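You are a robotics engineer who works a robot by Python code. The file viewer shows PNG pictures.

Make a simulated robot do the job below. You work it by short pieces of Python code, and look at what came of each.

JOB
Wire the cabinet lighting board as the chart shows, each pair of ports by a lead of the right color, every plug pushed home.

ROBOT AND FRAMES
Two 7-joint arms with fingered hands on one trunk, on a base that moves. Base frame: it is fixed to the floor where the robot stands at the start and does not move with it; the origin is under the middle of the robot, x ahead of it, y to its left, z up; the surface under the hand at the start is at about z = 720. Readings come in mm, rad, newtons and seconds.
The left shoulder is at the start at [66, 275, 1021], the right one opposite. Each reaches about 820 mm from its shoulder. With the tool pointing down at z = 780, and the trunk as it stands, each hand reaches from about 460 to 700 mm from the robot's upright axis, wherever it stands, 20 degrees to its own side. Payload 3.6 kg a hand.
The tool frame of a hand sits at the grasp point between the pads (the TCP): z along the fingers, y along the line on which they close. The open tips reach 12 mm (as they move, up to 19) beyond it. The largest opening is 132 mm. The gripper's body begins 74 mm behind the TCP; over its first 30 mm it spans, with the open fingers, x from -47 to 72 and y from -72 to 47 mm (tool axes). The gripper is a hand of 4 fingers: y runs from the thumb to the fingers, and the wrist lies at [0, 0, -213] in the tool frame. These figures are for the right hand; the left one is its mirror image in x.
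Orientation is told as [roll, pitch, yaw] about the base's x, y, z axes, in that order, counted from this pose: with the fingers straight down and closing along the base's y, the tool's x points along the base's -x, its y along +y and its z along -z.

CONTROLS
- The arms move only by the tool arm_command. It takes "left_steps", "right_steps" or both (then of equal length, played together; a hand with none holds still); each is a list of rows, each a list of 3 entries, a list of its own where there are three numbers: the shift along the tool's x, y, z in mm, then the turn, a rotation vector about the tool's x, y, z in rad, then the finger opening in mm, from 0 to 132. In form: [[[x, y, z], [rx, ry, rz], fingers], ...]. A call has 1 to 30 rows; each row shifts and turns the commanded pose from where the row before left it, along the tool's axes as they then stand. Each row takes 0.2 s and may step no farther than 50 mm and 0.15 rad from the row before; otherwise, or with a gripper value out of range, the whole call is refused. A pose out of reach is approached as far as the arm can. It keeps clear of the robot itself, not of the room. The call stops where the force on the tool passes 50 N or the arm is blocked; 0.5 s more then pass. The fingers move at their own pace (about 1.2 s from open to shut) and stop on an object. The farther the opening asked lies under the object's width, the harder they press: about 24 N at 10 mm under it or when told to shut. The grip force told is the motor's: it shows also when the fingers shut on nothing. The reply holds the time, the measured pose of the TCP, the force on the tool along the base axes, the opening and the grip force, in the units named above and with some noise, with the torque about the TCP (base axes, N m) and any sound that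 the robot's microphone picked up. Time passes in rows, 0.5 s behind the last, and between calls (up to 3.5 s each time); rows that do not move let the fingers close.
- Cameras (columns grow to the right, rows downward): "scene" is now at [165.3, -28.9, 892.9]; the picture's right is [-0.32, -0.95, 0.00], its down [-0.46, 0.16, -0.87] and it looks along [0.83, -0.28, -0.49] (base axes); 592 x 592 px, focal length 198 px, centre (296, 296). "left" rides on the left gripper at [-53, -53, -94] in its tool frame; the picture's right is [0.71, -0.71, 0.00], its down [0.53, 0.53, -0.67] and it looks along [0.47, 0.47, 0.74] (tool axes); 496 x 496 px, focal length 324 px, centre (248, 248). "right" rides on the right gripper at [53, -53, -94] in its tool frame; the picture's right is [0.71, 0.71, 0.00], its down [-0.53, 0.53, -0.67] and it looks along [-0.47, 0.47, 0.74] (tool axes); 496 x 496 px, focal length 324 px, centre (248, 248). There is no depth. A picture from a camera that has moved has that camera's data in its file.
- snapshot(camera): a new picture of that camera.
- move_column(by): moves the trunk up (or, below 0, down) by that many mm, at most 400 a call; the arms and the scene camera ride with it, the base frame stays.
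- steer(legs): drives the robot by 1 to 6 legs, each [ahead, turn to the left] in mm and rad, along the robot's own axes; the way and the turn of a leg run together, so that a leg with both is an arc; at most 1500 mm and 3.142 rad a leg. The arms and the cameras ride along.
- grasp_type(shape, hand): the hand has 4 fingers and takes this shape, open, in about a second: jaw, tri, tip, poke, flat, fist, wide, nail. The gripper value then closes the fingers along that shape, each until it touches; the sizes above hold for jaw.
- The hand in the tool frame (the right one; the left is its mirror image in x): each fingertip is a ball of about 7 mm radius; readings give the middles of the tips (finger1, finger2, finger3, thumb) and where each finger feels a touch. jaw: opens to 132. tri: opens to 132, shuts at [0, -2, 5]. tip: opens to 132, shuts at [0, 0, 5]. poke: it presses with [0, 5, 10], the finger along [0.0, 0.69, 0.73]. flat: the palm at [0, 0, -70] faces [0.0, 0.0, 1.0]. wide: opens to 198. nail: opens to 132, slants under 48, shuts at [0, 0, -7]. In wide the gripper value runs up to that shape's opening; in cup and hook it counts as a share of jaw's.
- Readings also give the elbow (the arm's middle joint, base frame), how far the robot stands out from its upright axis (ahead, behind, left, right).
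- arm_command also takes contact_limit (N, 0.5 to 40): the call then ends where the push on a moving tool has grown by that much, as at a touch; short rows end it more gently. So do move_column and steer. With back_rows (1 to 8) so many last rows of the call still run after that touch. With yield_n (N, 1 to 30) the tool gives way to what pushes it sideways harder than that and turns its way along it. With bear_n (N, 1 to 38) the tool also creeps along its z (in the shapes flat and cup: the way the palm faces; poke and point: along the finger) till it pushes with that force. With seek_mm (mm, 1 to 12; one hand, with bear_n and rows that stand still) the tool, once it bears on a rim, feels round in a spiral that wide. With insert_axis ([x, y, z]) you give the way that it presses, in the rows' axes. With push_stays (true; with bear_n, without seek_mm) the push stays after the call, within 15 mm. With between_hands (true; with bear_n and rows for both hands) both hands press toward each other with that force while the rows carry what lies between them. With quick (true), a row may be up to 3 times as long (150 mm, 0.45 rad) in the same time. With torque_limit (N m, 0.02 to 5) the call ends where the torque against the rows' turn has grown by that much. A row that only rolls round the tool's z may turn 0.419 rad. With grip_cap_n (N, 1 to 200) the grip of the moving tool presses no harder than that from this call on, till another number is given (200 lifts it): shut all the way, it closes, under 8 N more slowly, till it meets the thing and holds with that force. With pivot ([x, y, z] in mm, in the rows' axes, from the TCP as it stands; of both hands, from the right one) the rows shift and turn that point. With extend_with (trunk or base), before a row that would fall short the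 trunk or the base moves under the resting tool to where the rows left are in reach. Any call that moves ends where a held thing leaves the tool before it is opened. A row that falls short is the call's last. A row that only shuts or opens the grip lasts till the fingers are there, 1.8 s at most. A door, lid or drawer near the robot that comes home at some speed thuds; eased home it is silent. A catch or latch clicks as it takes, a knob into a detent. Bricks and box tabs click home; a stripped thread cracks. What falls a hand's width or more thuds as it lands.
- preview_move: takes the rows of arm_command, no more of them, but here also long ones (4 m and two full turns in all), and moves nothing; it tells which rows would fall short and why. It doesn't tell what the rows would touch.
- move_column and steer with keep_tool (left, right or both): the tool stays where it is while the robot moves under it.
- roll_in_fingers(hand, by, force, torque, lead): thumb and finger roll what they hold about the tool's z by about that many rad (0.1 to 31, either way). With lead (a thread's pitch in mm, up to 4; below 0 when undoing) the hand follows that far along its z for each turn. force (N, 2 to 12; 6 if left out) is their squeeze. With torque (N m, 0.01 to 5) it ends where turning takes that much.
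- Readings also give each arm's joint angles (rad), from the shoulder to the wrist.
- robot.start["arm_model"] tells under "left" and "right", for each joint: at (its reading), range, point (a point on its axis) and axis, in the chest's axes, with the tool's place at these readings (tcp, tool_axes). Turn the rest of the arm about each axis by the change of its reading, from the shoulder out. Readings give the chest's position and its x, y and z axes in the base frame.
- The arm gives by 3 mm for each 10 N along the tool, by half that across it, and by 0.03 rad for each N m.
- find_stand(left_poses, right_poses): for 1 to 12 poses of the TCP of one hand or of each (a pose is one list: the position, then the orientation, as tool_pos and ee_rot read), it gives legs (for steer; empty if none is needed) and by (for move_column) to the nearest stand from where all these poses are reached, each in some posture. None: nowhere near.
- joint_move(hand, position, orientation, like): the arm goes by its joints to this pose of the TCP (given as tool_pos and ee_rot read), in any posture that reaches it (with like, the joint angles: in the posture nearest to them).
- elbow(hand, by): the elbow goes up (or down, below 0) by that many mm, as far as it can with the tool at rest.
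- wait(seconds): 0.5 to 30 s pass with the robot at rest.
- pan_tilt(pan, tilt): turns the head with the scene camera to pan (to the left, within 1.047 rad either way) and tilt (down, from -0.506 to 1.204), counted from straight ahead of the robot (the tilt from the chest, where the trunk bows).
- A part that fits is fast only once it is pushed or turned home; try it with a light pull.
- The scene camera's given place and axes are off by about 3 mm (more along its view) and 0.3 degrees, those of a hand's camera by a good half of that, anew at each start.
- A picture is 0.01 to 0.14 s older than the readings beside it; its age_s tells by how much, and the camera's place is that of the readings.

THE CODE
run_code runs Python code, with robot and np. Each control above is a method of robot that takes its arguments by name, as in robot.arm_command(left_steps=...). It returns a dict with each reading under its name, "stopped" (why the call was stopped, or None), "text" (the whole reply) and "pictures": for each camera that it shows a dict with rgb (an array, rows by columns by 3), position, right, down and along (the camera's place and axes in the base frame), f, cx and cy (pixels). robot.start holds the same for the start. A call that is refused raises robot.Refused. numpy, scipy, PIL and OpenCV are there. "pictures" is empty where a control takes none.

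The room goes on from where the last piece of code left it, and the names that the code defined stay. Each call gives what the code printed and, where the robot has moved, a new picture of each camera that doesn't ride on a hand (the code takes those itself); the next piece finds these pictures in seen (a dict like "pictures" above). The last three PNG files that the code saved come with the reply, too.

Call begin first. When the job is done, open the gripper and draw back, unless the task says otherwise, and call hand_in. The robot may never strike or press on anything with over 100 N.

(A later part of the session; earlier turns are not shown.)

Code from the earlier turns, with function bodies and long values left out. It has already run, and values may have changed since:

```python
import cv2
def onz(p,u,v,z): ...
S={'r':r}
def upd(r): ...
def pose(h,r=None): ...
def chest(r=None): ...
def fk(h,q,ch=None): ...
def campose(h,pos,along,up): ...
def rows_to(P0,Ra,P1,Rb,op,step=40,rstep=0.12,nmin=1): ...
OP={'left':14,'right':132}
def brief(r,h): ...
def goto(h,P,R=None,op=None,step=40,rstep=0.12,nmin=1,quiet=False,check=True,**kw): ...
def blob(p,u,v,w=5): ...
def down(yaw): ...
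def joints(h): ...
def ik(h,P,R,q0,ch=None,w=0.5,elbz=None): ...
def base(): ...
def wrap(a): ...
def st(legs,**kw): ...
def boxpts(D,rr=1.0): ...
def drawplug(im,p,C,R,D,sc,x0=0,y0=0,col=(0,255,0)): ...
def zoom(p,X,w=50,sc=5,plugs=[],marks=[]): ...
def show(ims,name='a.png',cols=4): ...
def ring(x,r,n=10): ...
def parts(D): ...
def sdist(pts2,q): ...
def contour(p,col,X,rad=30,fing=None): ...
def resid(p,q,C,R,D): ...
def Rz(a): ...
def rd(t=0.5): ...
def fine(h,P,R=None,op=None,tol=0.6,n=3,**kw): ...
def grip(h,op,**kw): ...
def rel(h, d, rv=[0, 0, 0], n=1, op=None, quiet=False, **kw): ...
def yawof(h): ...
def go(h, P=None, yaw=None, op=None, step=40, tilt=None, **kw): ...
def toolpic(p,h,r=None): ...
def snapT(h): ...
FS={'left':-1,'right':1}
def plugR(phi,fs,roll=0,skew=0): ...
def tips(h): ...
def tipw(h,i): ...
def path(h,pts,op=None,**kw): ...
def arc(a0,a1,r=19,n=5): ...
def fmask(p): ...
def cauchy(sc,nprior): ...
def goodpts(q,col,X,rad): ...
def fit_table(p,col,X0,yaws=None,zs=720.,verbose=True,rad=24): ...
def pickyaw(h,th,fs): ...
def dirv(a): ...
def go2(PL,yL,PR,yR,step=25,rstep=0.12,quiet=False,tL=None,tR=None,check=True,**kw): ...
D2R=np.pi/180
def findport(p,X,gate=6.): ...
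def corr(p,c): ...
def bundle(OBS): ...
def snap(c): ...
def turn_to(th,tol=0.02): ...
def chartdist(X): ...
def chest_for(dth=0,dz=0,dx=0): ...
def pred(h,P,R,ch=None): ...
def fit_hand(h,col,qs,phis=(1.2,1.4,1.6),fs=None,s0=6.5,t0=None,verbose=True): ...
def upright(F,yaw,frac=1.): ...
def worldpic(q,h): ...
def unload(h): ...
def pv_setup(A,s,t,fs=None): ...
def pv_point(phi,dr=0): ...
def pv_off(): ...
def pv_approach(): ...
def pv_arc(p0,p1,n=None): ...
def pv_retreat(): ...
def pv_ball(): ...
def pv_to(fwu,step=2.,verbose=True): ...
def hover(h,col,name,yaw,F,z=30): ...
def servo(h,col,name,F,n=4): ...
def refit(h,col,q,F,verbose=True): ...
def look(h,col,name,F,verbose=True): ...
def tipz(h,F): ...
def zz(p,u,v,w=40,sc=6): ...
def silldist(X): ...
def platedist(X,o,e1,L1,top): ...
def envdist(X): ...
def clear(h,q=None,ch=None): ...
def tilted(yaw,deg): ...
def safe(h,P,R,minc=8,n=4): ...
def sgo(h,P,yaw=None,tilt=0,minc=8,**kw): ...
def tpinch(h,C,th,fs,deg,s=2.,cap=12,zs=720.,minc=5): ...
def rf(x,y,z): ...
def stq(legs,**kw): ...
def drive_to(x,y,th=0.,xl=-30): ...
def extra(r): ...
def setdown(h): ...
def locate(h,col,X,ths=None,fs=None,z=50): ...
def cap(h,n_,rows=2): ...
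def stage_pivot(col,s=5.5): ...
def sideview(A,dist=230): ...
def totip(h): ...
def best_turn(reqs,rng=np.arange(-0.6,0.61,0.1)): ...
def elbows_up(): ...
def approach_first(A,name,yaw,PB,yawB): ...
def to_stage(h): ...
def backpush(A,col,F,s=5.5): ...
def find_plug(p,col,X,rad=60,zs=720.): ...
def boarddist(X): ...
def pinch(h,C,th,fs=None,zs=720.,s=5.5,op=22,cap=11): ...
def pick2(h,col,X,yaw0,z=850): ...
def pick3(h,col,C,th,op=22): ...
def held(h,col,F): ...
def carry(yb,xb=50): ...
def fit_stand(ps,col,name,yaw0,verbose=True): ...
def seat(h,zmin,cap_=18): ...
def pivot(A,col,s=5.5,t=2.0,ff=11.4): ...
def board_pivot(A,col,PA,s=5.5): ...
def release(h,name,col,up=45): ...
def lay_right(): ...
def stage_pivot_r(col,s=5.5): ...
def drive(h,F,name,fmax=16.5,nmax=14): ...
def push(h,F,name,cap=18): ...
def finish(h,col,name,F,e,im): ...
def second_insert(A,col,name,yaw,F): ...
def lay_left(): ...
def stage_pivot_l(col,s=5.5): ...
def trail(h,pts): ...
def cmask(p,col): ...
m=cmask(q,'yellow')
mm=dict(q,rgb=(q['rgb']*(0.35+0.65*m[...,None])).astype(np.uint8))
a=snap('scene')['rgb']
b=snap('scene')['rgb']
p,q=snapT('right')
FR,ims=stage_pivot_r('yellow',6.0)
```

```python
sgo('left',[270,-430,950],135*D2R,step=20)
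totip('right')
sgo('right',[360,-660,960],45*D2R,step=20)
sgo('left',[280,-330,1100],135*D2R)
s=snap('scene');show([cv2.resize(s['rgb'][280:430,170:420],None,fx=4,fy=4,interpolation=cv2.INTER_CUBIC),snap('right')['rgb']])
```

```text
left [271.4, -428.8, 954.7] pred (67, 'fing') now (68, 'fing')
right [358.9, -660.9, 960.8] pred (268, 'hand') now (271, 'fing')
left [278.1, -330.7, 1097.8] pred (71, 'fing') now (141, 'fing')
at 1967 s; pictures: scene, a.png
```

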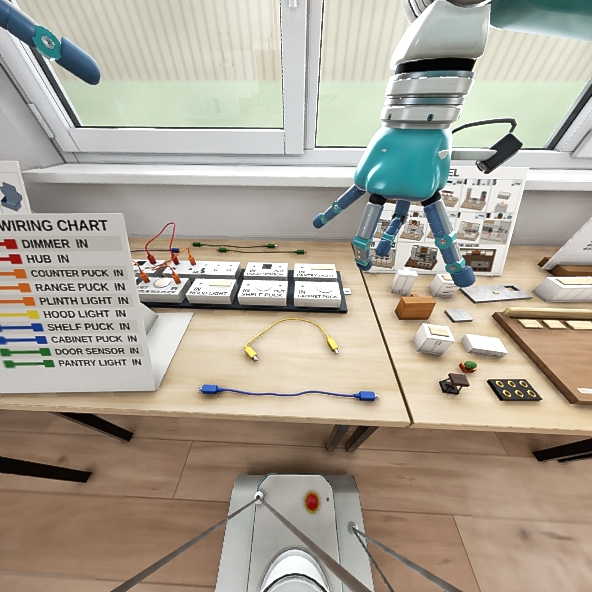

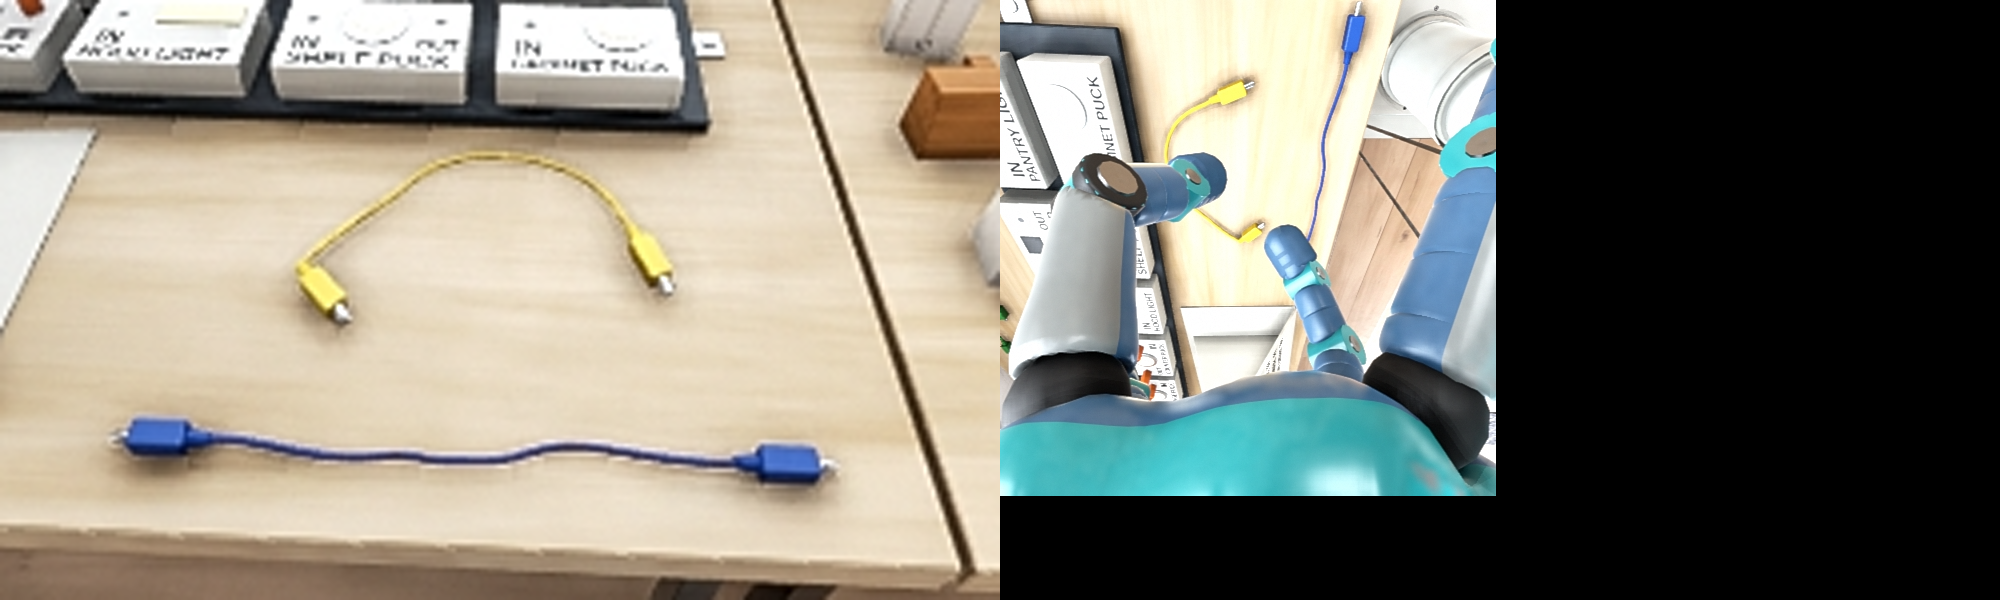

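```python
def pinch(h,C,th,fs=None,zs=720.,s=5.5,op=22,cap=11,sdmin=14):
    fs=FS[h] if fs is None else fs
    yw=pickyaw(h,th,fs);P=C-s*dirv(th);P[2]=zs+24
    if zs<730:
        sd=boarddist([P+96*dirv(th),P-96*dirv(th)]).min();kd=boarddist([P+45*dirv(th+1.571),P-45*dirv(th+1.571)]).min()
        assert sd>sdmin and kd>10,(sd,kd)
    r=go(h,P,yaw=yw,op=op,step=10,quiet=True,contact_limit=4);rd()
    fine(h,P,down(yw),tol=0.8,n=2)
    P[2]=zs+10
    r=goto(h,P,down(yw),step=2,contact_limit=2,quiet=True)
    print('down',r[h+'_tool_pos'],'target',P.round(1),r.get(h+'_touch'))
    assert r[h+'_tool_pos'][2]<zs+16,'stopped high'
    r=grip(h,15,n=2)
    z0=pose(h)[0][2];T=tips(h);zt=z0-(T[1][2]+T[3][2])/2
    dz=float(np.clip(zs+6.2-zt,-2.5,0))
    if dz<-0.3:
        r=rel(h,[0,0,dz],n=2,quiet=True);r=rd();print('lowered',round(dz,1),r[h+'_tool_pos'],r[h+'_mean force'])
    r=grip(h,0,grip_cap_n=cap,n=4)
    assert r[h+'_opening']>3,'empty'
s=seen['scene']
Xr=onz(s,333,344,726);Xl=onz(s,251,354,726);print(Xr,Xl)
C,th,im=pick2('right','yellow',Xr,15*D2R,z=860)
print(boarddist([C-5.5*dirv(th)-96*dirv(th)]))
show([im,snap('right')['rgb']])
```

```text
[ 371.815 -638.038  726.   ] [ 348.031 -464.797  726.   ]
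right [361.0, -632.2, 860.4] pred (273, 'fing') now (275, 'hand')
found [ 374.904 -636.103  726.   ]
yellow at 373.3 -636.8 dir -159.5 score 104/156
[13.372]
at 1970 s; pictures: scene, a.png
```

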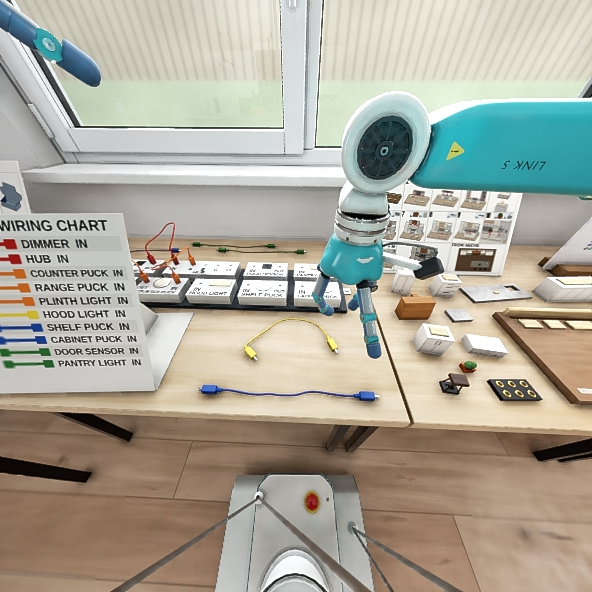

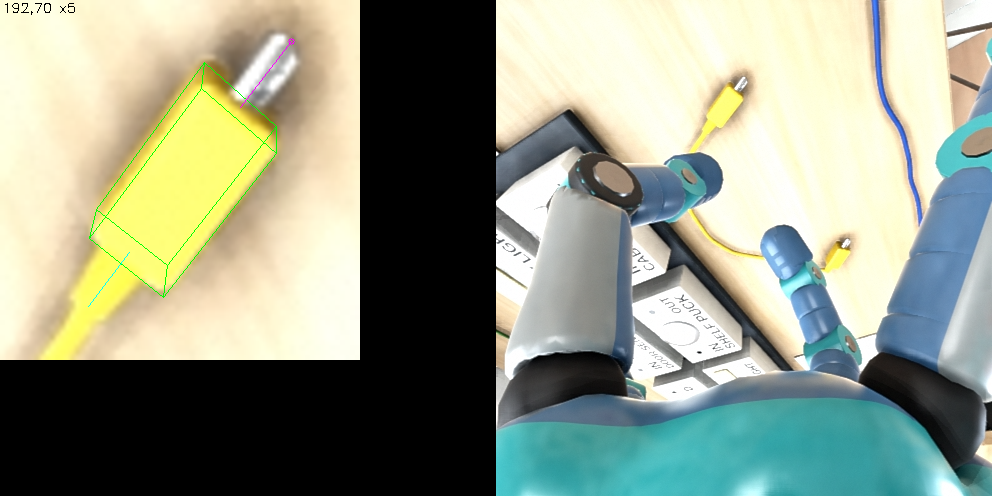

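```python
def pick3(h,col,C,th,op=22,sdmin=14,s=5.5):
    P=C-s*dirv(th)
    sgo(h,[P[0],P[1],max(830,pose(h)[0][2])],pickyaw(h,th,FS[h]),step=20)
    sgo(h,P+[0,0,48],None,step=15)
    for i in range(2):
        rd();p=snap(h);C2,th2=fit_table(p,col,C,[th,th+np.pi]);im=zoom(p,C2,45,4,[(C2,Rz(th2))]);show([im,p['rgb']],'b.png')
        assert abs(wrap(th2-th))<0.6 and np.linalg.norm(C2-C)<15,'plug moved'
        d=np.linalg.norm(C2-C);C,th=C2,th2
        if d<3: break
        sgo(h,C-s*dirv(th)+[0,0,44],pickyaw(h,th,FS[h]),step=10)
    pinch(h,C,th,op=op,sdmin=sdmin,s=s)
    rel(h,[0,0,45],n=5,quiet=True);rd()
    p,q=snapT(h);F=fit_hand(h,col,q,phis=(-0.3,0,0.2),t0=-2*FS[h],s0=s)
    ims=[im,zoom(q,[0,0,5],55,4,[(F['C'],F['R'])])];show(ims,'b.png')
    assert F['score']>55,'grasp unclear'
    return F,ims
FR,ims=pick3('right','yellow',C,th,sdmin=10)
```

```text
right [378.3, -635.0, 859.4] pred (268, 'fing') now (270, 'fing')
right [378.6, -634.0, 775.1] pred (235, 'fing') now (239, 'fing')
yellow at 373.8 -636.8 dir -158.6 score 117/176
right pos [379.1, -635.2, 732.3] rot [0.002, -0.002, 0.374] F [0.7, 0.2, 2.3] op 22.6 gf 0.0 elb [259.9, -882.5, 1039.0] stop stopped in row 7 (right hand): the force on the tool changed by as much as was asked; the commanded pose now lies on the row's line, as far along as the tool got
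down [379.1, -635.2, 732.3] target [ 378.9 -634.8  730. ] [None, [0.7, 15.5, 13.4], None, [-0.1, -19.1, 12.0]]
right pos [378.2, -634.9, 732.2] rot [0.002, -0.001, 0.374] F [-0.1, 0.2, 0.4] op 17.9 gf 9.2 elb [259.9, -882.5, 1039.0] stop None
  tips [[85.5, 0.3, 0.8], [0.3, 10.2, 1.8], [-80.2, -0.3, 2.0], [-0.2, -11.9, 3.8]] [None, [-0.3, 4.7, 2.1], None, [0.3, -8.2, 3.2]]
lowered -2.5 [380.1, -635.6, 731.1] [-0.44, -0.66, 3.67]
right pos [380.2, -635.7, 730.6] rot [0.0, -0.002, 0.374] F [0.5, -0.5, 3.3] op 16.8 gf 11.0 elb [261.9, -881.7, 1040.6] stop None
  tips [[77.9, 0.2, 3.3], [-0.2, 10.0, 3.0], [-75.9, 0.1, 3.8], [-0.3, -10.5, 3.0]] [None, [0.3, 6.2, 3.0], None, [0.3, -7.5, 3.4]]
right phi 6.8 s 5.4 w 0.2 t 0.7 roll 1.3 skew 3.5 score 107/282 mid [ 0.2 -0.9  3. ] axis [0.991 0.061 0.118] tip [28.2  1.   7. ]
at 1984 s; pictures: scene, b.png
```

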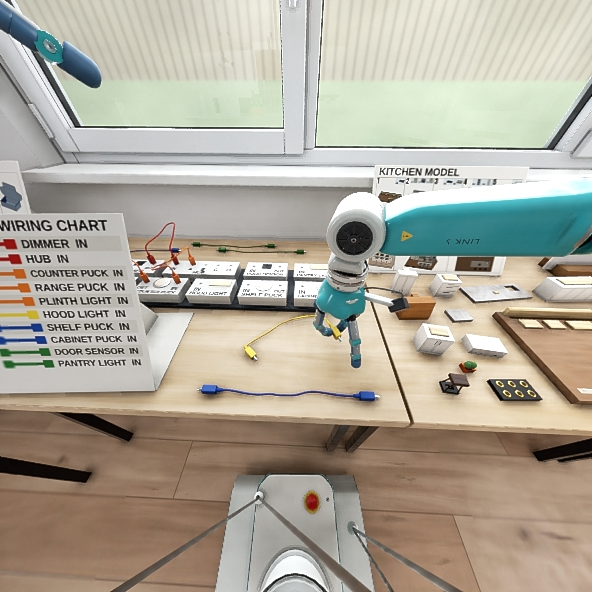

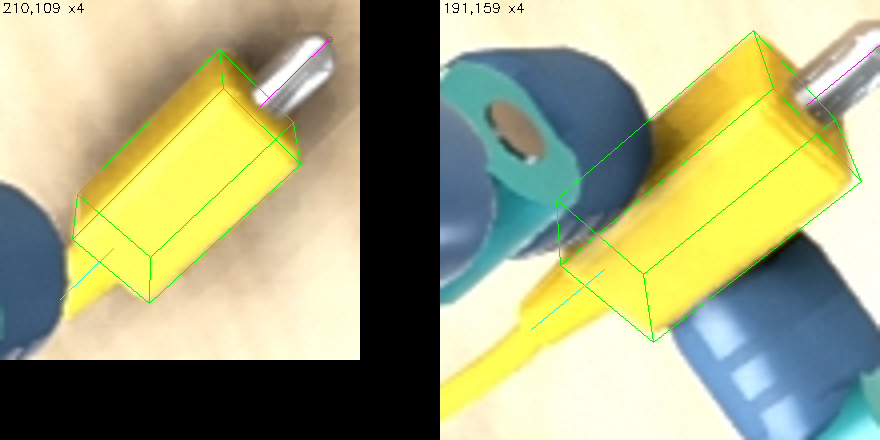

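```python
r=rd();print(r['text'][:1800]);print(tips('right'))
```

```text
clock: 1984.9
left_tool_pos: [279.4, -330.3, 1096.6]
left_ee_rot: [0.01, 0.003, 2.358]
left_contact_force: [0.1, -0.1, 0.4]
left_mean force: [-0.15, -0.28, 0.11]
left_torque: [0.0, -0.01, -0.01]
left_opening: 196.1
left_grasp_force: 0.1
left_shape: wide
left_fingertips: [[-103.3, 0.6, -17.5], [-0.4, 103.6, -18.1], [103.8, 0.9, -18.3], [-0.7, -104.3, -19.3]]
left_joint angles: [1.452, 1.264, -1.056, 2.37, -1.276, 1.6, 2.229]
left_elbow: [213.4, -48.0, 1292.7]
right_tool_pos: [380.8, -635.4, 774.4]
right_ee_rot: [0.002, -0.001, 0.374]
right_contact_force: [0.8, 0.6, 0.1]
right_mean force: [-0.06, 0.34, -0.21]
right_torque: [0.06, -0.02, 0.0]
right_opening: 16.8
right_grasp_force: 11.1
right_shape: tip
right_fingertips: [[75.6, -0.9, 4.3], [-0.2, 10.0, 3.0], [-75.9, 0.1, 3.8], [0.6, -11.8, 3.0]]
right_touch: [-, [0.3, 6.2, 3.0], -, [-0.3, -7.0, 2.9]]
right_joint angles: [0.96, 0.408, -1.306, 1.487, -2.115, 1.386, 2.454]
right_elbow: [269.0, -894.4, 1057.9]
trunk travel left (down, up): [-491.0, 185.0]
robot x, y, heading: [-27.5, -555.2, -0.005]
stands out: [489.0, 260.0, 573.0, 397.0]
chest position: [-26.3, -556.3, 1215.0]
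chest axes: [[0.9999, -0.0016, -0.0124], [0.0016, 1.0, 0.0], [0.0124, 0.0, 0.9999]]
head pan, tilt: [0.0, 0.752]
stops so far: 1
[[ 75.6  -0.9   4.3]
 [ -0.2  10.    3. ]
 [-75.9   0.1   3.8]
 [  0.6 -11.8   3. ]]
at 1985 s; pictures: scene
```

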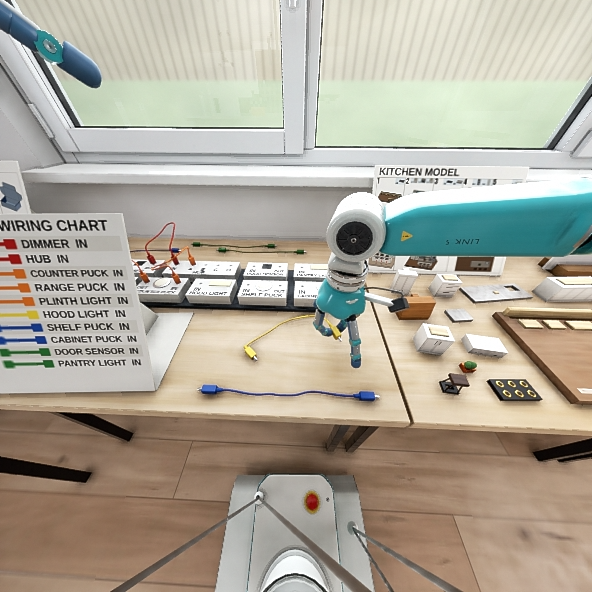

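```python
def pinch(h,C,th,fs=None,zs=720.,s=5.5,op=22,cap=11,sdmin=14):
    fs=FS[h] if fs is None else fs
    yw=pickyaw(h,th,fs);P=C-s*dirv(th);P[2]=zs+24
    if zs<730:
        sd=boarddist([P+96*dirv(th),P-96*dirv(th)]).min();kd=boarddist([P+45*dirv(th+1.571),P-45*dirv(th+1.571)]).min()
        assert sd>sdmin and kd>10,(sd,kd)
    r=go(h,P,yaw=yw,op=op,step=10,quiet=True,contact_limit=4);rd()
    fine(h,P,down(yw),tol=0.8,n=2)
    P[2]=zs+10
    r=goto(h,P,down(yw),step=2,contact_limit=2,quiet=True)
    print('down',r[h+'_tool_pos'],'target',P.round(1),r.get(h+'_touch'))
    assert r[h+'_tool_pos'][2]<zs+16,'stopped high'
    r=grip(h,0,grip_cap_n=2.5,n=4)
    assert r[h+'_opening']>3,'empty'
    for i in range(3):
        r=rd();z0=pose(h)[0][2];T=tips(h);zt=z0-(T[1][2]+T[3][2])/2;Fz=r[h+'_mean force'][2]
        print(' tip z %.1f Fz %.1f'%(zt,Fz))
        if zt<zs+7.2 or Fz>6.5: break
        rel(h,[0,0,-1.2],n=1,quiet=True)
    r=grip(h,0,grip_cap_n=cap,n=3)
P,R=pose('right')
r=goto('right',[P[0]-8,P[1],732],R,step=3,contact_limit=2.5,quiet=True);brief(r,'right')
grip('right',28,n=2);rel('right',[0,0,45],n=4,quiet=True);rd()
C,th,im=locate('right','yellow',P[:2]+[-13,-2]);show([im]);print(tips('right'))
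```

```text
right pos [370.2, -634.9, 732.9] rot [0.002, -0.001, 0.374] F [-1.2, -0.2, -0.3] op 15.3 gf 11.4 elb [255.6, -888.3, 1038.3] stop None
right pos [370.3, -635.0, 733.2] rot [0.002, -0.001, 0.374] F [1.0, -0.1, 0.8] op 27.2 gf 0.1 elb [255.6, -888.3, 1038.3] stop None
  tips [[90.9, 0.3, -4.0], [-0.4, 19.7, 5.9], [-94.4, 0.4, -7.3], [0.7, -19.5, 4.8]] None
yellow at 365.7 -638.0 dir -161.1 score 108/136
[[ 92.8   0.1  -6.9]
 [ -0.4  19.7   5.9]
 [-95.    0.4  -8.1]
 [  0.7 -19.5   4.8]]
at 1992 s; pictures: scene, a.png
```

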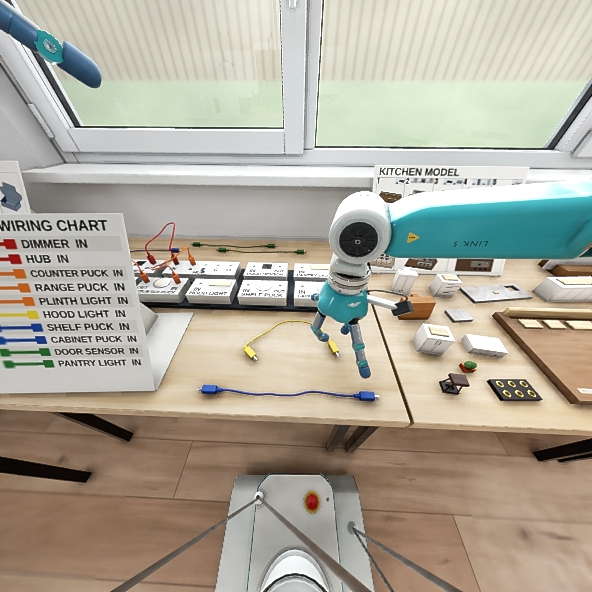

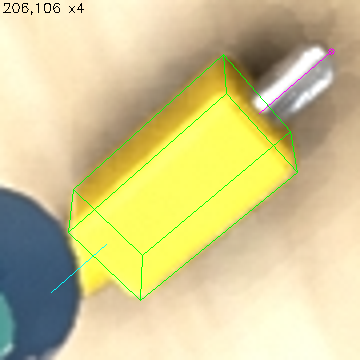

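```python
totip('right')
pinch('right',C,th,sdmin=10)
rel('right',[0,0,45],n=5,quiet=True);rd()
p,q=snapT('right');FR=fit_hand('right','yellow',q,phis=(-0.3,0,0.2),t0=-2,s0=5.5)
show([zoom(q,[0,0,5],55,4,[(FR['C'],FR['R'])])]);print(tips('right'))
```

```text
right pos [370.9, -635.4, 732.9] rot [0.004, 0.0, 0.327] F [-0.8, 0.5, 3.5] op 22.2 gf 0.1 elb [251.8, -886.4, 1034.9] stop stopped in row 7 (right hand): the force on the tool changed by as much as was asked; the commanded pose now lies on the row's line, as far along as the tool got
down [370.9, -635.4, 732.9] target [ 370.9 -636.2  730. ] [None, [-0.3, 16.1, 13.0], None, [0.3, -18.7, 13.1]]
right pos [371.2, -637.2, 732.9] rot [0.003, 0.0, 0.325] F [0.3, -0.4, 2.2] op 10.9 gf 2.5 elb [256.4, -888.6, 1035.6] stop None
  tips [[90.8, -0.2, -4.6], [-0.3, 11.3, 4.6], [-92.1, 0.5, -6.3], [0.1, -11.2, 5.5]] [None, [-0.3, 7.0, 4.1], None, [0.8, -8.8, 8.1]]
 tip z 727.5 Fz 1.1
 tip z 727.4 Fz 4.2
 tip z 727.5 Fz 4.4
right pos [371.2, -637.1, 732.4] rot [0.0, -0.002, 0.326] F [1.1, -2.2, 5.5] op 8.8 gf 11.6 elb [254.4, -888.3, 1032.8] stop None
  tips [[77.6, 0.3, 2.6], [0.2, 8.7, 4.4], [-77.5, 0.1, 3.0], [0.1, -11.2, 5.5]] [None, [-0.2, 6.9, 5.3], None, [-0.4, -8.0, 6.2]]
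right phi 5.7 s 6.7 w 0.8 t -1.0 roll -0.6 skew 1.8 score 109/271 mid [ 0.2 -1.2  5. ] axis [0.995 0.032 0.099] tip [29.8  0.4  6.9]
[[ 76.   -0.7   4. ]
 [  0.2   8.7   4.4]
 [-76.8  -0.3   3.2]
 [  0.1 -11.2   5.5]]
at 2005 s; pictures: scene, a.png
```

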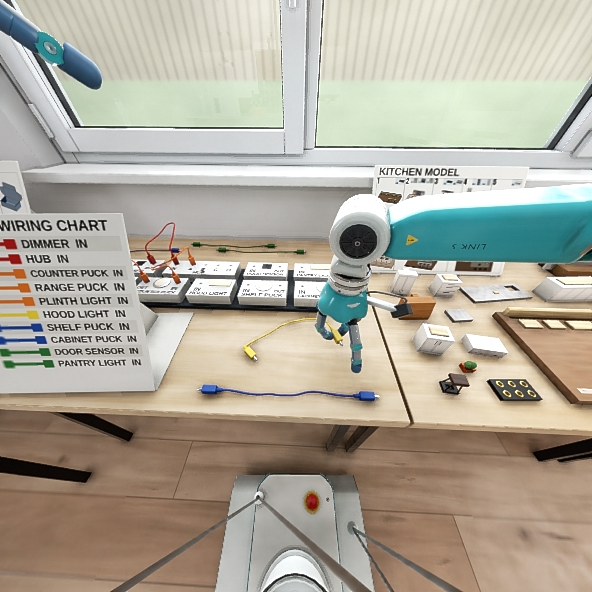

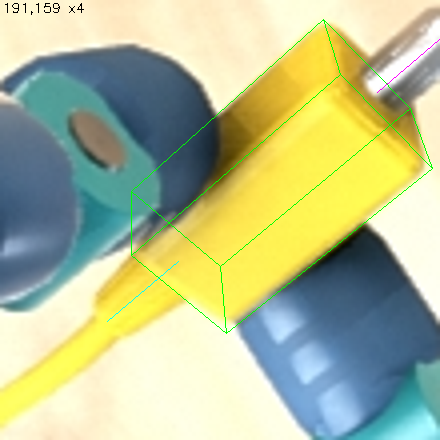

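```python
def stage_pivot_r(col,s=5.5,t=1.5,first=True):
    if first: sgo('right',[350,-650,820],45*D2R,step=15)
    sgo('right',[365,-615,830],0*D2R,step=12)
    sgo('left',[270,-420,1080],135*D2R);sgo('left',[260,-450,910],135*D2R)
    if S['r']['left_shape']!='wide': upd(robot.grasp_type(shape='wide',hand='left'))
    OP['left']=198;rd()
    return pivot('right',col,s,t)
FR,ims=stage_pivot_r('yellow',6.3,0.5,False)
show(ims);print(FR['phi']/D2R,FR['score'])
```

```text
right [363.3, -614.7, 829.7] pred (245, 'fing') now (255, 'hand')
left [269.9, -419.5, 1084.4] pred (131, 'fing') now (140, 'fing')
left [260.7, -450.7, 906.4] pred (73, 'fing') now (75, 'fing')
start ball [15.8  0.4 17.4] clear (113, 'upper') (258, 'hand')
end ball [ 11.8  -0.8 -13.9] op 7.3
right phi 84.5 s 5.8 w 0.1 t 2.5 roll 3.0 skew -8.2 score 80/169 mid [ 0.2 -0.2  3.2] axis [ 0.094 -0.142  0.985] tip [ 0.4 -4.3 31.9]
84.52476757867429 79.60707578351008
at 2028 s; pictures: scene, a.png
```

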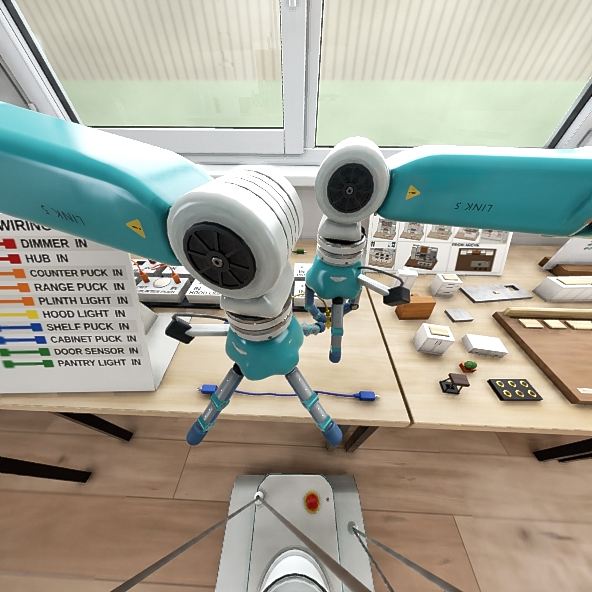

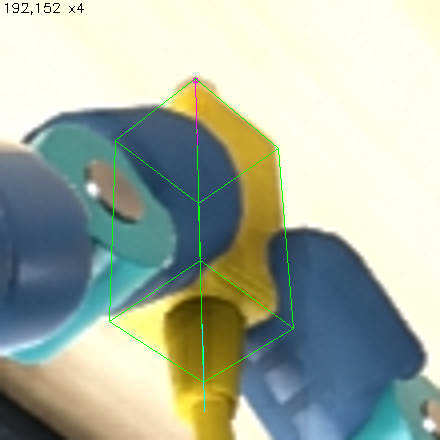

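```python
sgo('left',[265,-430,950],135*D2R,step=20)
sgo('left',[280,-340,1090],135*D2R);totip('left')
sgo('right',[360,-660,835],45*D2R,step=12)
sgo('right',[350,-715,835],45*D2R,step=6)
a=snap('scene')
sgo('right',[345,-745,835],45*D2R,step=5)
b=snap('scene')
def sc(s,x0=170,x1=440,y0=280,y1=430,k=3): return cv2.resize(s['rgb'][y0:y1,x0:x1],None,fx=k,fy=k,interpolation=cv2.INTER_CUBIC)
show([sc(a),sc(b)])
```

```text
left [266.4, -429.6, 947.3] pred (71, 'fing') now (67, 'fing')
left [277.7, -338.9, 1089.8] pred (71, 'fing') now (134, 'fing')
right [361.2, -659.5, 837.3] pred (266, 'fing') now (287, 'fing')
right [349.0, -714.6, 832.3] pred (267, 'fing') now (267, 'fing')
right [346.5, -746.9, 835.9] pred (261, 'fing') now (260, 'fing')
at 2041 s; pictures: scene, a.png
```

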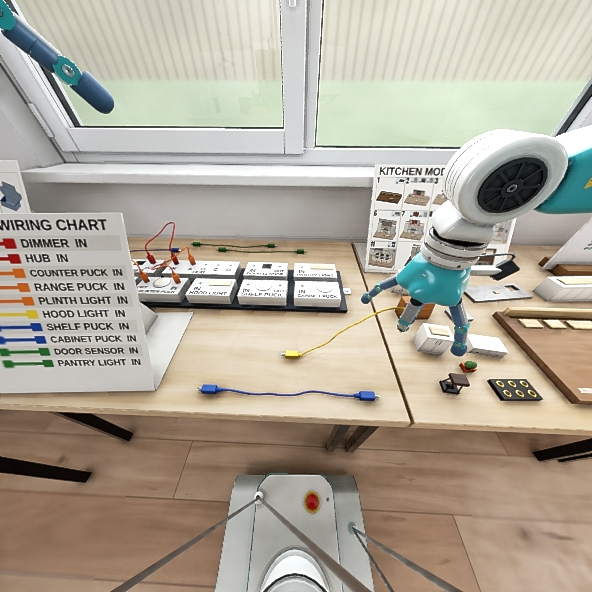

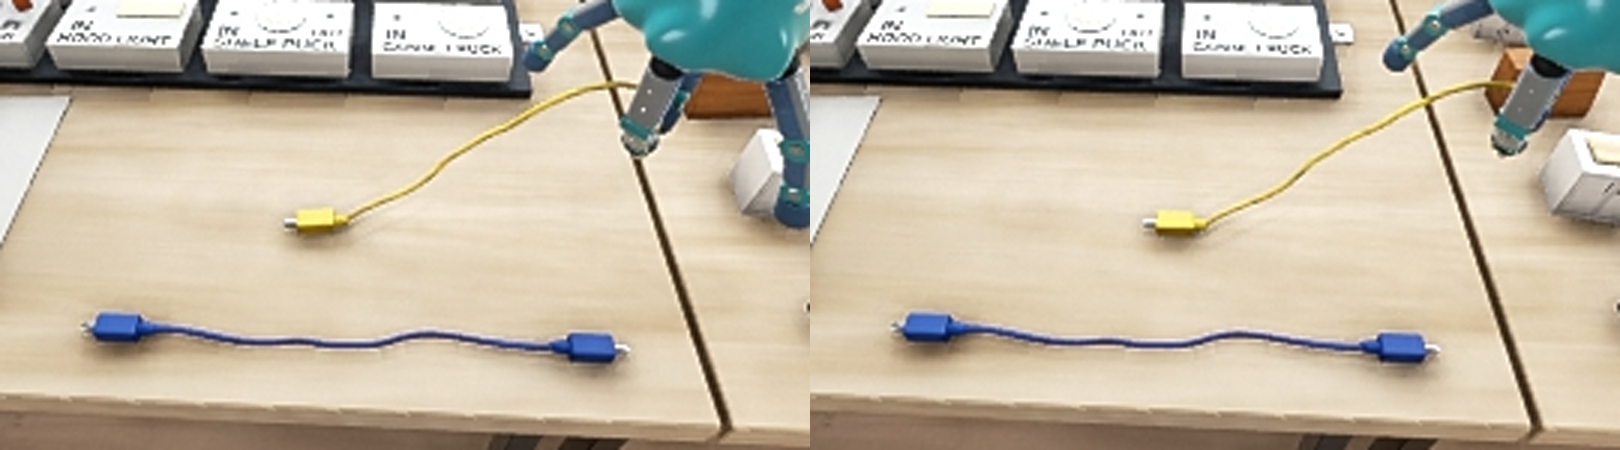

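```python
X=onz(b,291,354,726);print(X)
sgo('right',[385,-722,830],45*D2R,step=8)
sgo('right',[398,-716,788],45*D2R,step=8)
sgo('left',[330,-470,1000],100*D2R)
C,th,im=pick2('left','yellow',X,90*D2R,z=860)
show([im,snap('left')['rgb']])
```

```text
[ 347.295 -547.715  726.   ]
right [385.1, -719.8, 828.9] pred (234, 'fing') now (237, 'fing')
right [398.2, -715.3, 789.7] pred (212, 'fing') now (213, 'fing')
left [328.8, -472.3, 1000.4] pred (116, 'fing') now (119, 'fing')
left [338.5, -553.7, 856.7] pred (112, 'fing') now (128, 'fore')
found [ 349.801 -551.817  726.   ]
yellow at 349.8 -550.4 dir 89.6 score 108/180
at 2048 s; pictures: scene, a.png
```

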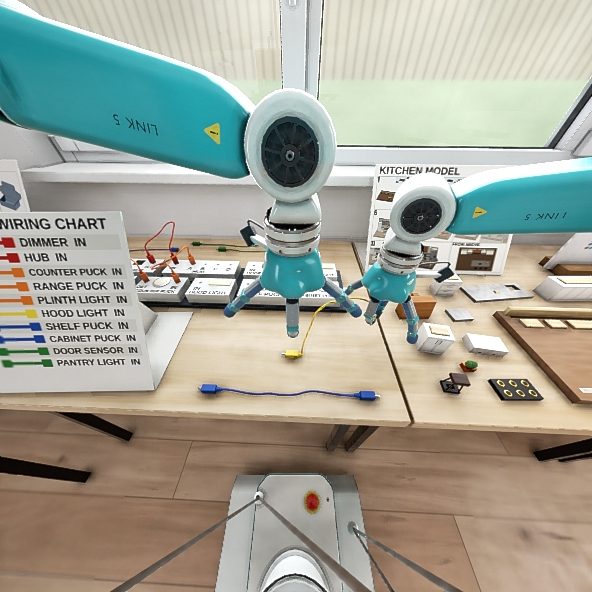

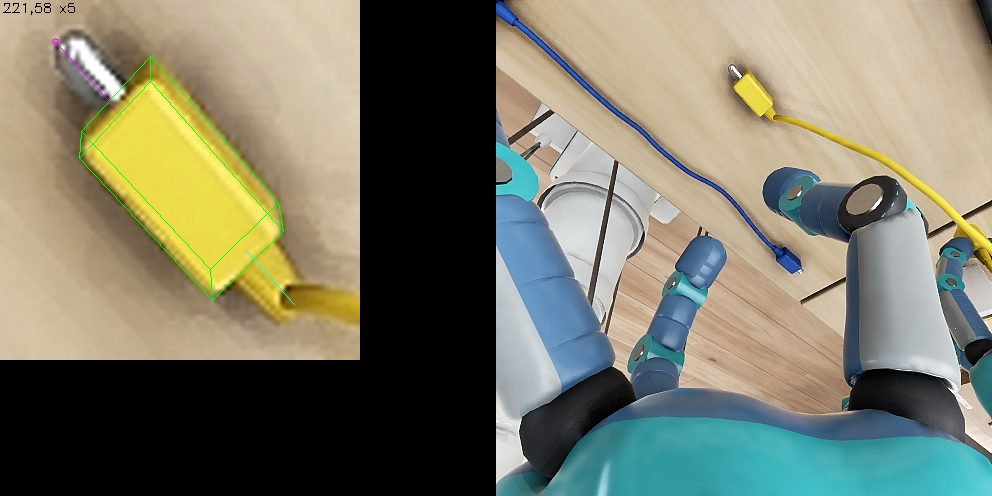

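```python
FL,ims=pick3('left','yellow',C,th)
FR=held('right','yellow',FR)
```

```text
left [348.5, -555.9, 859.0] pred (127, 'fore') now (129, 'fore')
left [349.7, -555.7, 773.6] pred (100, 'fore') now (101, 'fore')
yellow at 349.6 -549.4 dir 88.0 score 119/157
left pos [349.9, -556.3, 732.0] rot [-0.007, 0.001, 1.538] F [1.2, -0.3, 2.2] op 21.7 gf 0.1 elb [286.6, -301.6, 1078.3] stop stopped in row 7 (left hand): the force on the tool changed by as much as was asked; the commanded pose now lies on the row's line, as far along as the tool got
down [349.9, -556.3, 732.0] target [ 349.4 -554.9  730. ] [None, [1.4, 16.1, 13.4], None, [0.9, -19.5, 12.4]]
left pos [349.7, -556.1, 731.7] rot [-0.006, -0.003, 1.537] F [0.1, 0.6, 2.1] op 10.9 gf 2.4 elb [287.1, -304.8, 1074.8] stop None
  tips [[-90.0, -0.6, -4.6], [-0.7, 11.8, 5.2], [90.2, 0.5, -4.0], [-0.2, -10.8, 5.3]] [None, [-0.6, 8.0, 6.9], None, [-0.2, -7.6, 7.4]]
 tip z 726.5 Fz 1.9
left pos [349.1, -556.5, 731.5] rot [-0.006, -0.003, 1.537] F [-0.7, 0.4, 1.6] op 10.6 gf 11.1 elb [287.1, -304.8, 1074.8] stop None
  tips [[-85.0, -0.3, -1.6], [0.4, 10.5, 5.6], [84.6, 0.2, -1.0], [-0.1, -10.1, 5.2]] [None, [-0.5, 7.0, 5.1], None, [-0.6, -7.8, 5.6]]
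left phi 3.3 s 7.1 w 0.1 t 1.0 roll -1.1 skew 0.5 score 109/170 mid [0.2 0.2 5.4] axis [-0.998  0.01   0.057] tip [-30.    0.6   6.1]
right refit phi 82.2 s 6.6 t 2.9 skew -8.7 score 86 (was 80) tip [ 1.2 -4.9 32.7]
at 2061 s; pictures: scene, b.png
```

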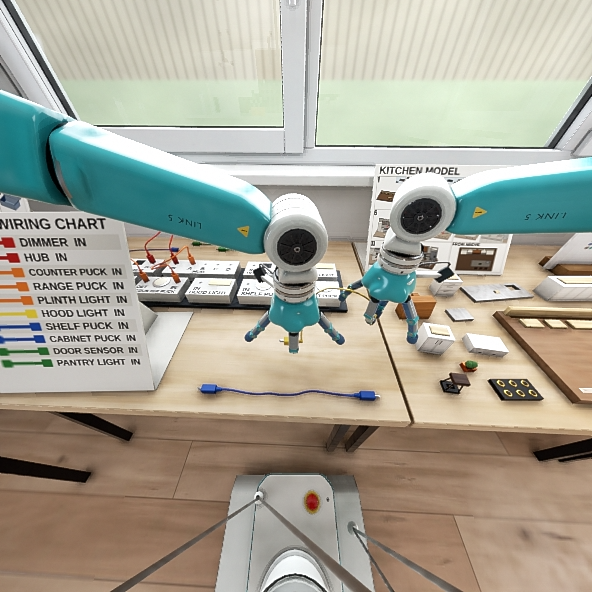

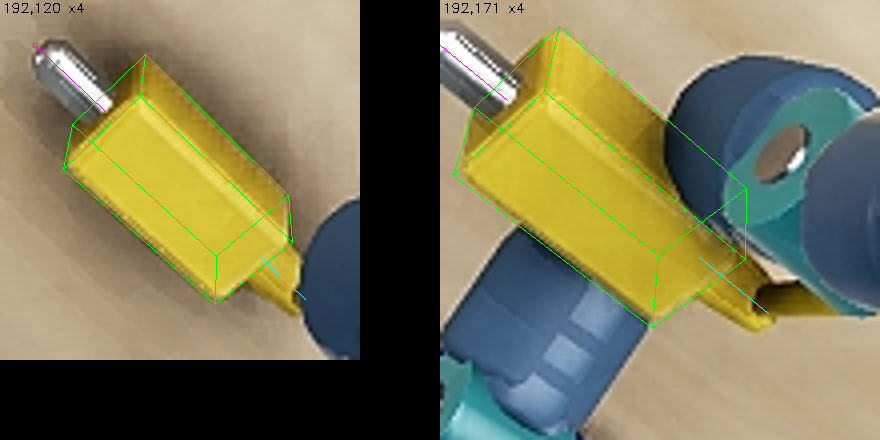

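```python
carry(-290)
FR=held('right','yellow',FR)
a=snap('right');b=snap('left')
show([a['rgb'],b['rgb']]);print(pose('left')[0],pose('right')[0])
```

```text
elbows [317.7, -214.8, 1286.9] [317.0, -905.8, 1273.8]
base [  46.4   -265.7     -0.005]
right refit phi 78.2 s 6.8 t 4.5 skew -6.1 score 73 (was 86) tip [ 1.8 -3.9 33.1]
[ 527.7 -179.2 1119.2] [ 526.4 -364.6 1119.2]
at 2085 s; pictures: scene, a.png
```

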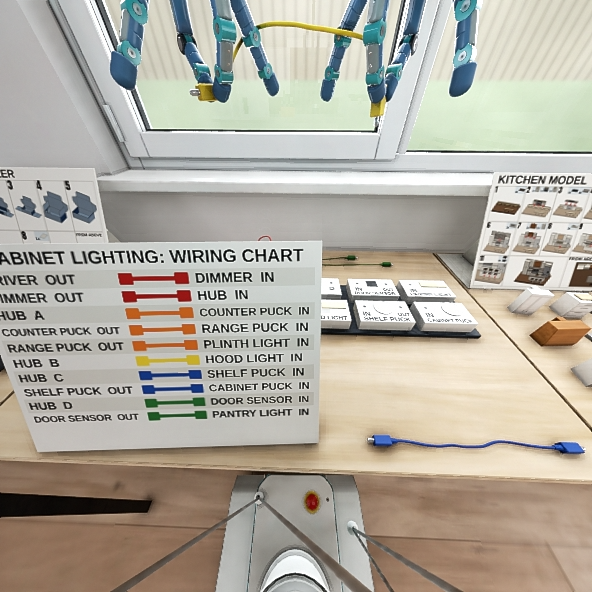

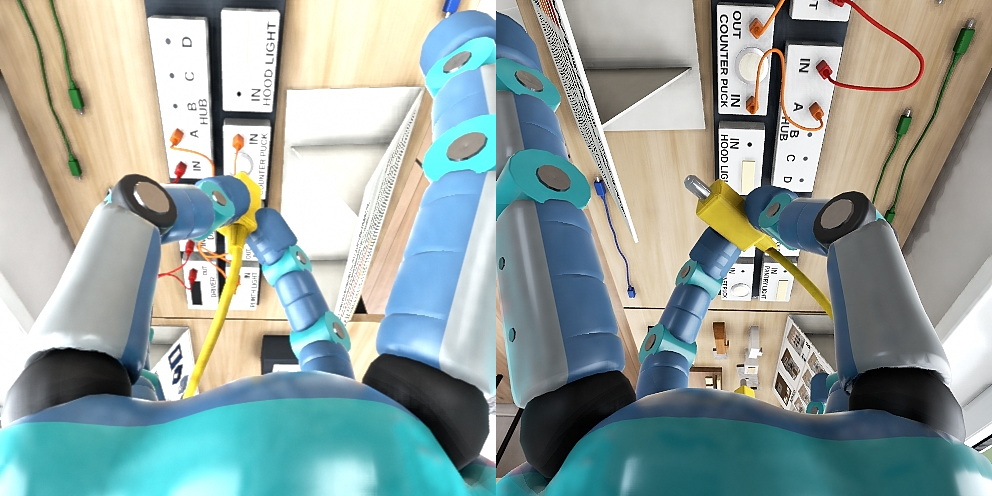

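```python
approach_first('right','hoodIN',35*D2R,[580,-150,935],135*D2R)
FR=held('right','yellow',FR)
p,q=snapT('right');F2=fit_hand('right','yellow',q,phis=(1.2,1.4,1.6),s0=6,t0=-2.5)
show([zoom(q,[0,0,10],55,4,[(FR['C'],FR['R'])]),zoom(q,[0,0,10],55,4,[(F2['C'],F2['R'])]),p['rgb']]);print(S['r']['right_touch'],S['r']['right_opening'])
```

```text
turn 0.2 [((52, 'fore'), 0.0, 1.27), ((89, 'fing'), 0.0, 0.86)]
base [  46.9   -282.9      0.193] (128, 'fing') (115, 'fing')
(88, 'fing') (59, 'hand')
right refit phi 78.1 s 6.3 t 3.6 skew -8.0 score 79 (was 73) tip [ 2.7 -4.5 32.3]
right phi 78.1 s 6.5 w -0.3 t 3.6 roll 2.9 skew -7.6 score 72/161 mid [-0.2  0.5  3.9] axis [ 0.204 -0.132  0.97 ] tip [ 2.3 -3.8 33.2]
[None, [-0.7, 5.4, 4.7], None, [0.4, -6.8, 4.0]] 5.6
at 2091 s; pictures: scene, a.png
```

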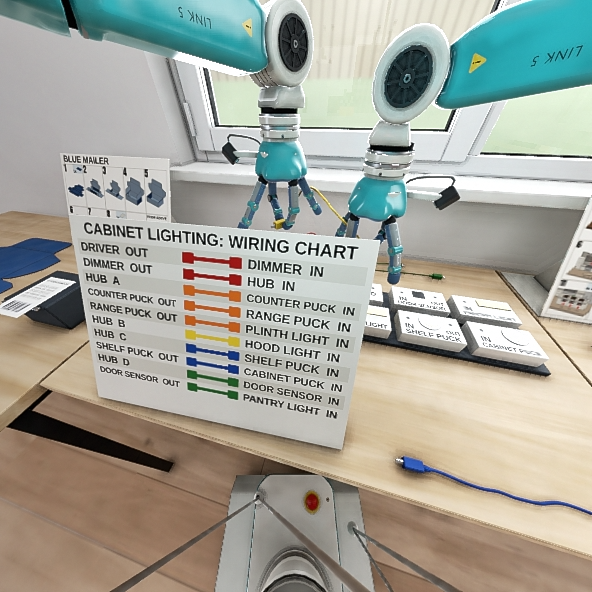

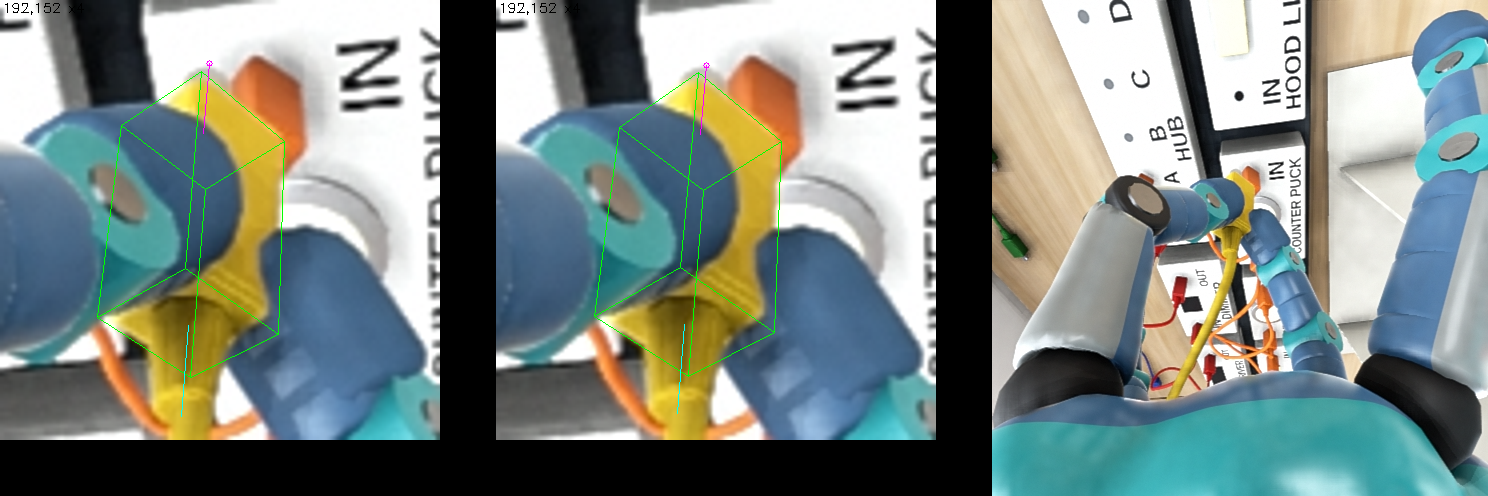

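```python
sgo('left',[575,-160,915],135*D2R,step=10)
hover('right','yellow','hoodIN',35*D2R,FR)
FR,e,im=servo('right','yellow','hoodIN',FR)
show([im,snap('right')['rgb']]);print(e,clear('right'),S['r']['right_opening'],S['r']['left_opening'])
```

```text
left [576.7, -162.1, 915.0] pred (90, 'fing') now (95, 'fing')
pred ((51, 'hand'), 0.0, 1.49)
right pos [535.8, -307.5, 851.9] rot [0.086, -0.134, 0.609] F [1.2, 1.5, 1.1] op 5.5 gf 14.9 elb [434.6, -605.0, 1132.0] stop stopped in row 4 (right hand): the force on the tool changed by as much as was asked; the commanded pose now lies on the row's line, as far along as the tool got
right pos [532.3, -311.5, 810.7] rot [0.134, -0.186, 0.596] F [-0.4, -0.9, 0.2] op 0.3 gf 0.1 elb [424.6, -615.4, 1109.3] stop stopped in row 8 (right hand): the held thing left the tool; the commanded pose is now the measured one
clear (95, 'fing') (48, 'hand')
right refit phi 78.1 s 6.3 t 3.6 skew -8.0 score 0 (was 79) tip [ 2.7 -4.5 32.3]
  hole seen [ 537.  -307.9  762. ] tip [ 535.2 -309.7  778.1] err [  1.8   1.8 -16.1] axis [-0.01 -0.02 -1.  ]
  hole seen [ 537.5 -307.6  762. ] tip [ 537.8 -308.4  778. ] err [ -0.3   0.7 -16. ] axis [-0.01 -0.02 -1.  ]
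  hole seen [ 537.9 -307.   762. ] tip [ 537.8 -306.8  777.5] err [  0.1  -0.2 -15.5] axis [-0.01 -0.02 -1.  ]
[  0.069  -0.204 -15.527] (50, 'hand') 0.3 10.0
at 2102 s; pictures: scene, a.png
```

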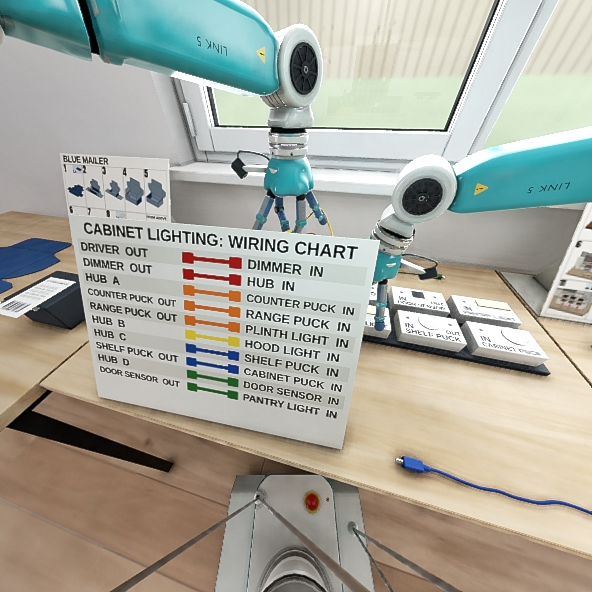

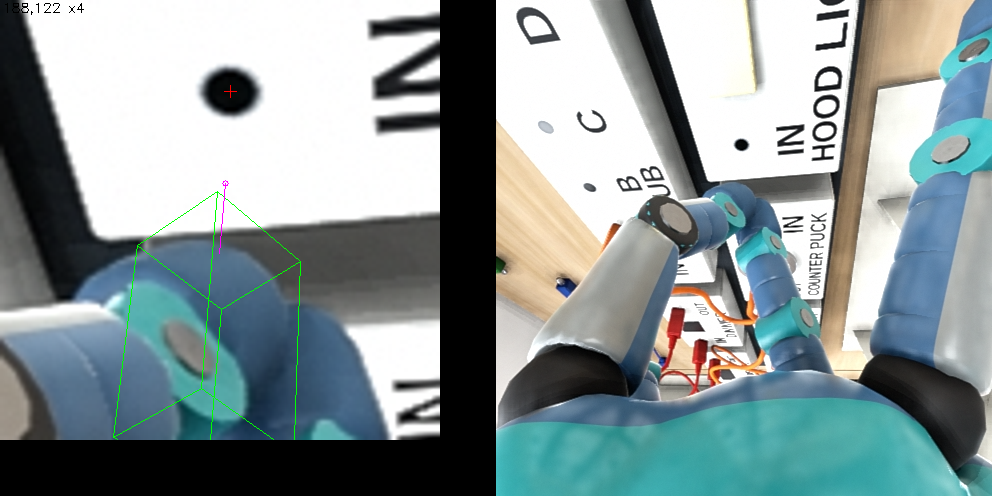

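```python
a=snap('left')
rel('right',[0,0,60],n=5,contact_limit=3)
totip('right')
sgo('right',[560,-340,920],45*D2R,step=15);rd()
b=snap('right');c=snap('left')
show([a['rgb'],b['rgb'],c['rgb']])
```

```text
right pos [534.5, -309.8, 870.4] rot [0.134, -0.186, 0.596] F [-0.3, 0.5, 0.5] op 0.3 gf 14.2 elb [431.2, -626.8, 1138.6] stop None
right [560.6, -337.3, 917.6] pred (60, 'hand') now (85, 'hand')
at 2111 s; pictures: scene, a.png
```

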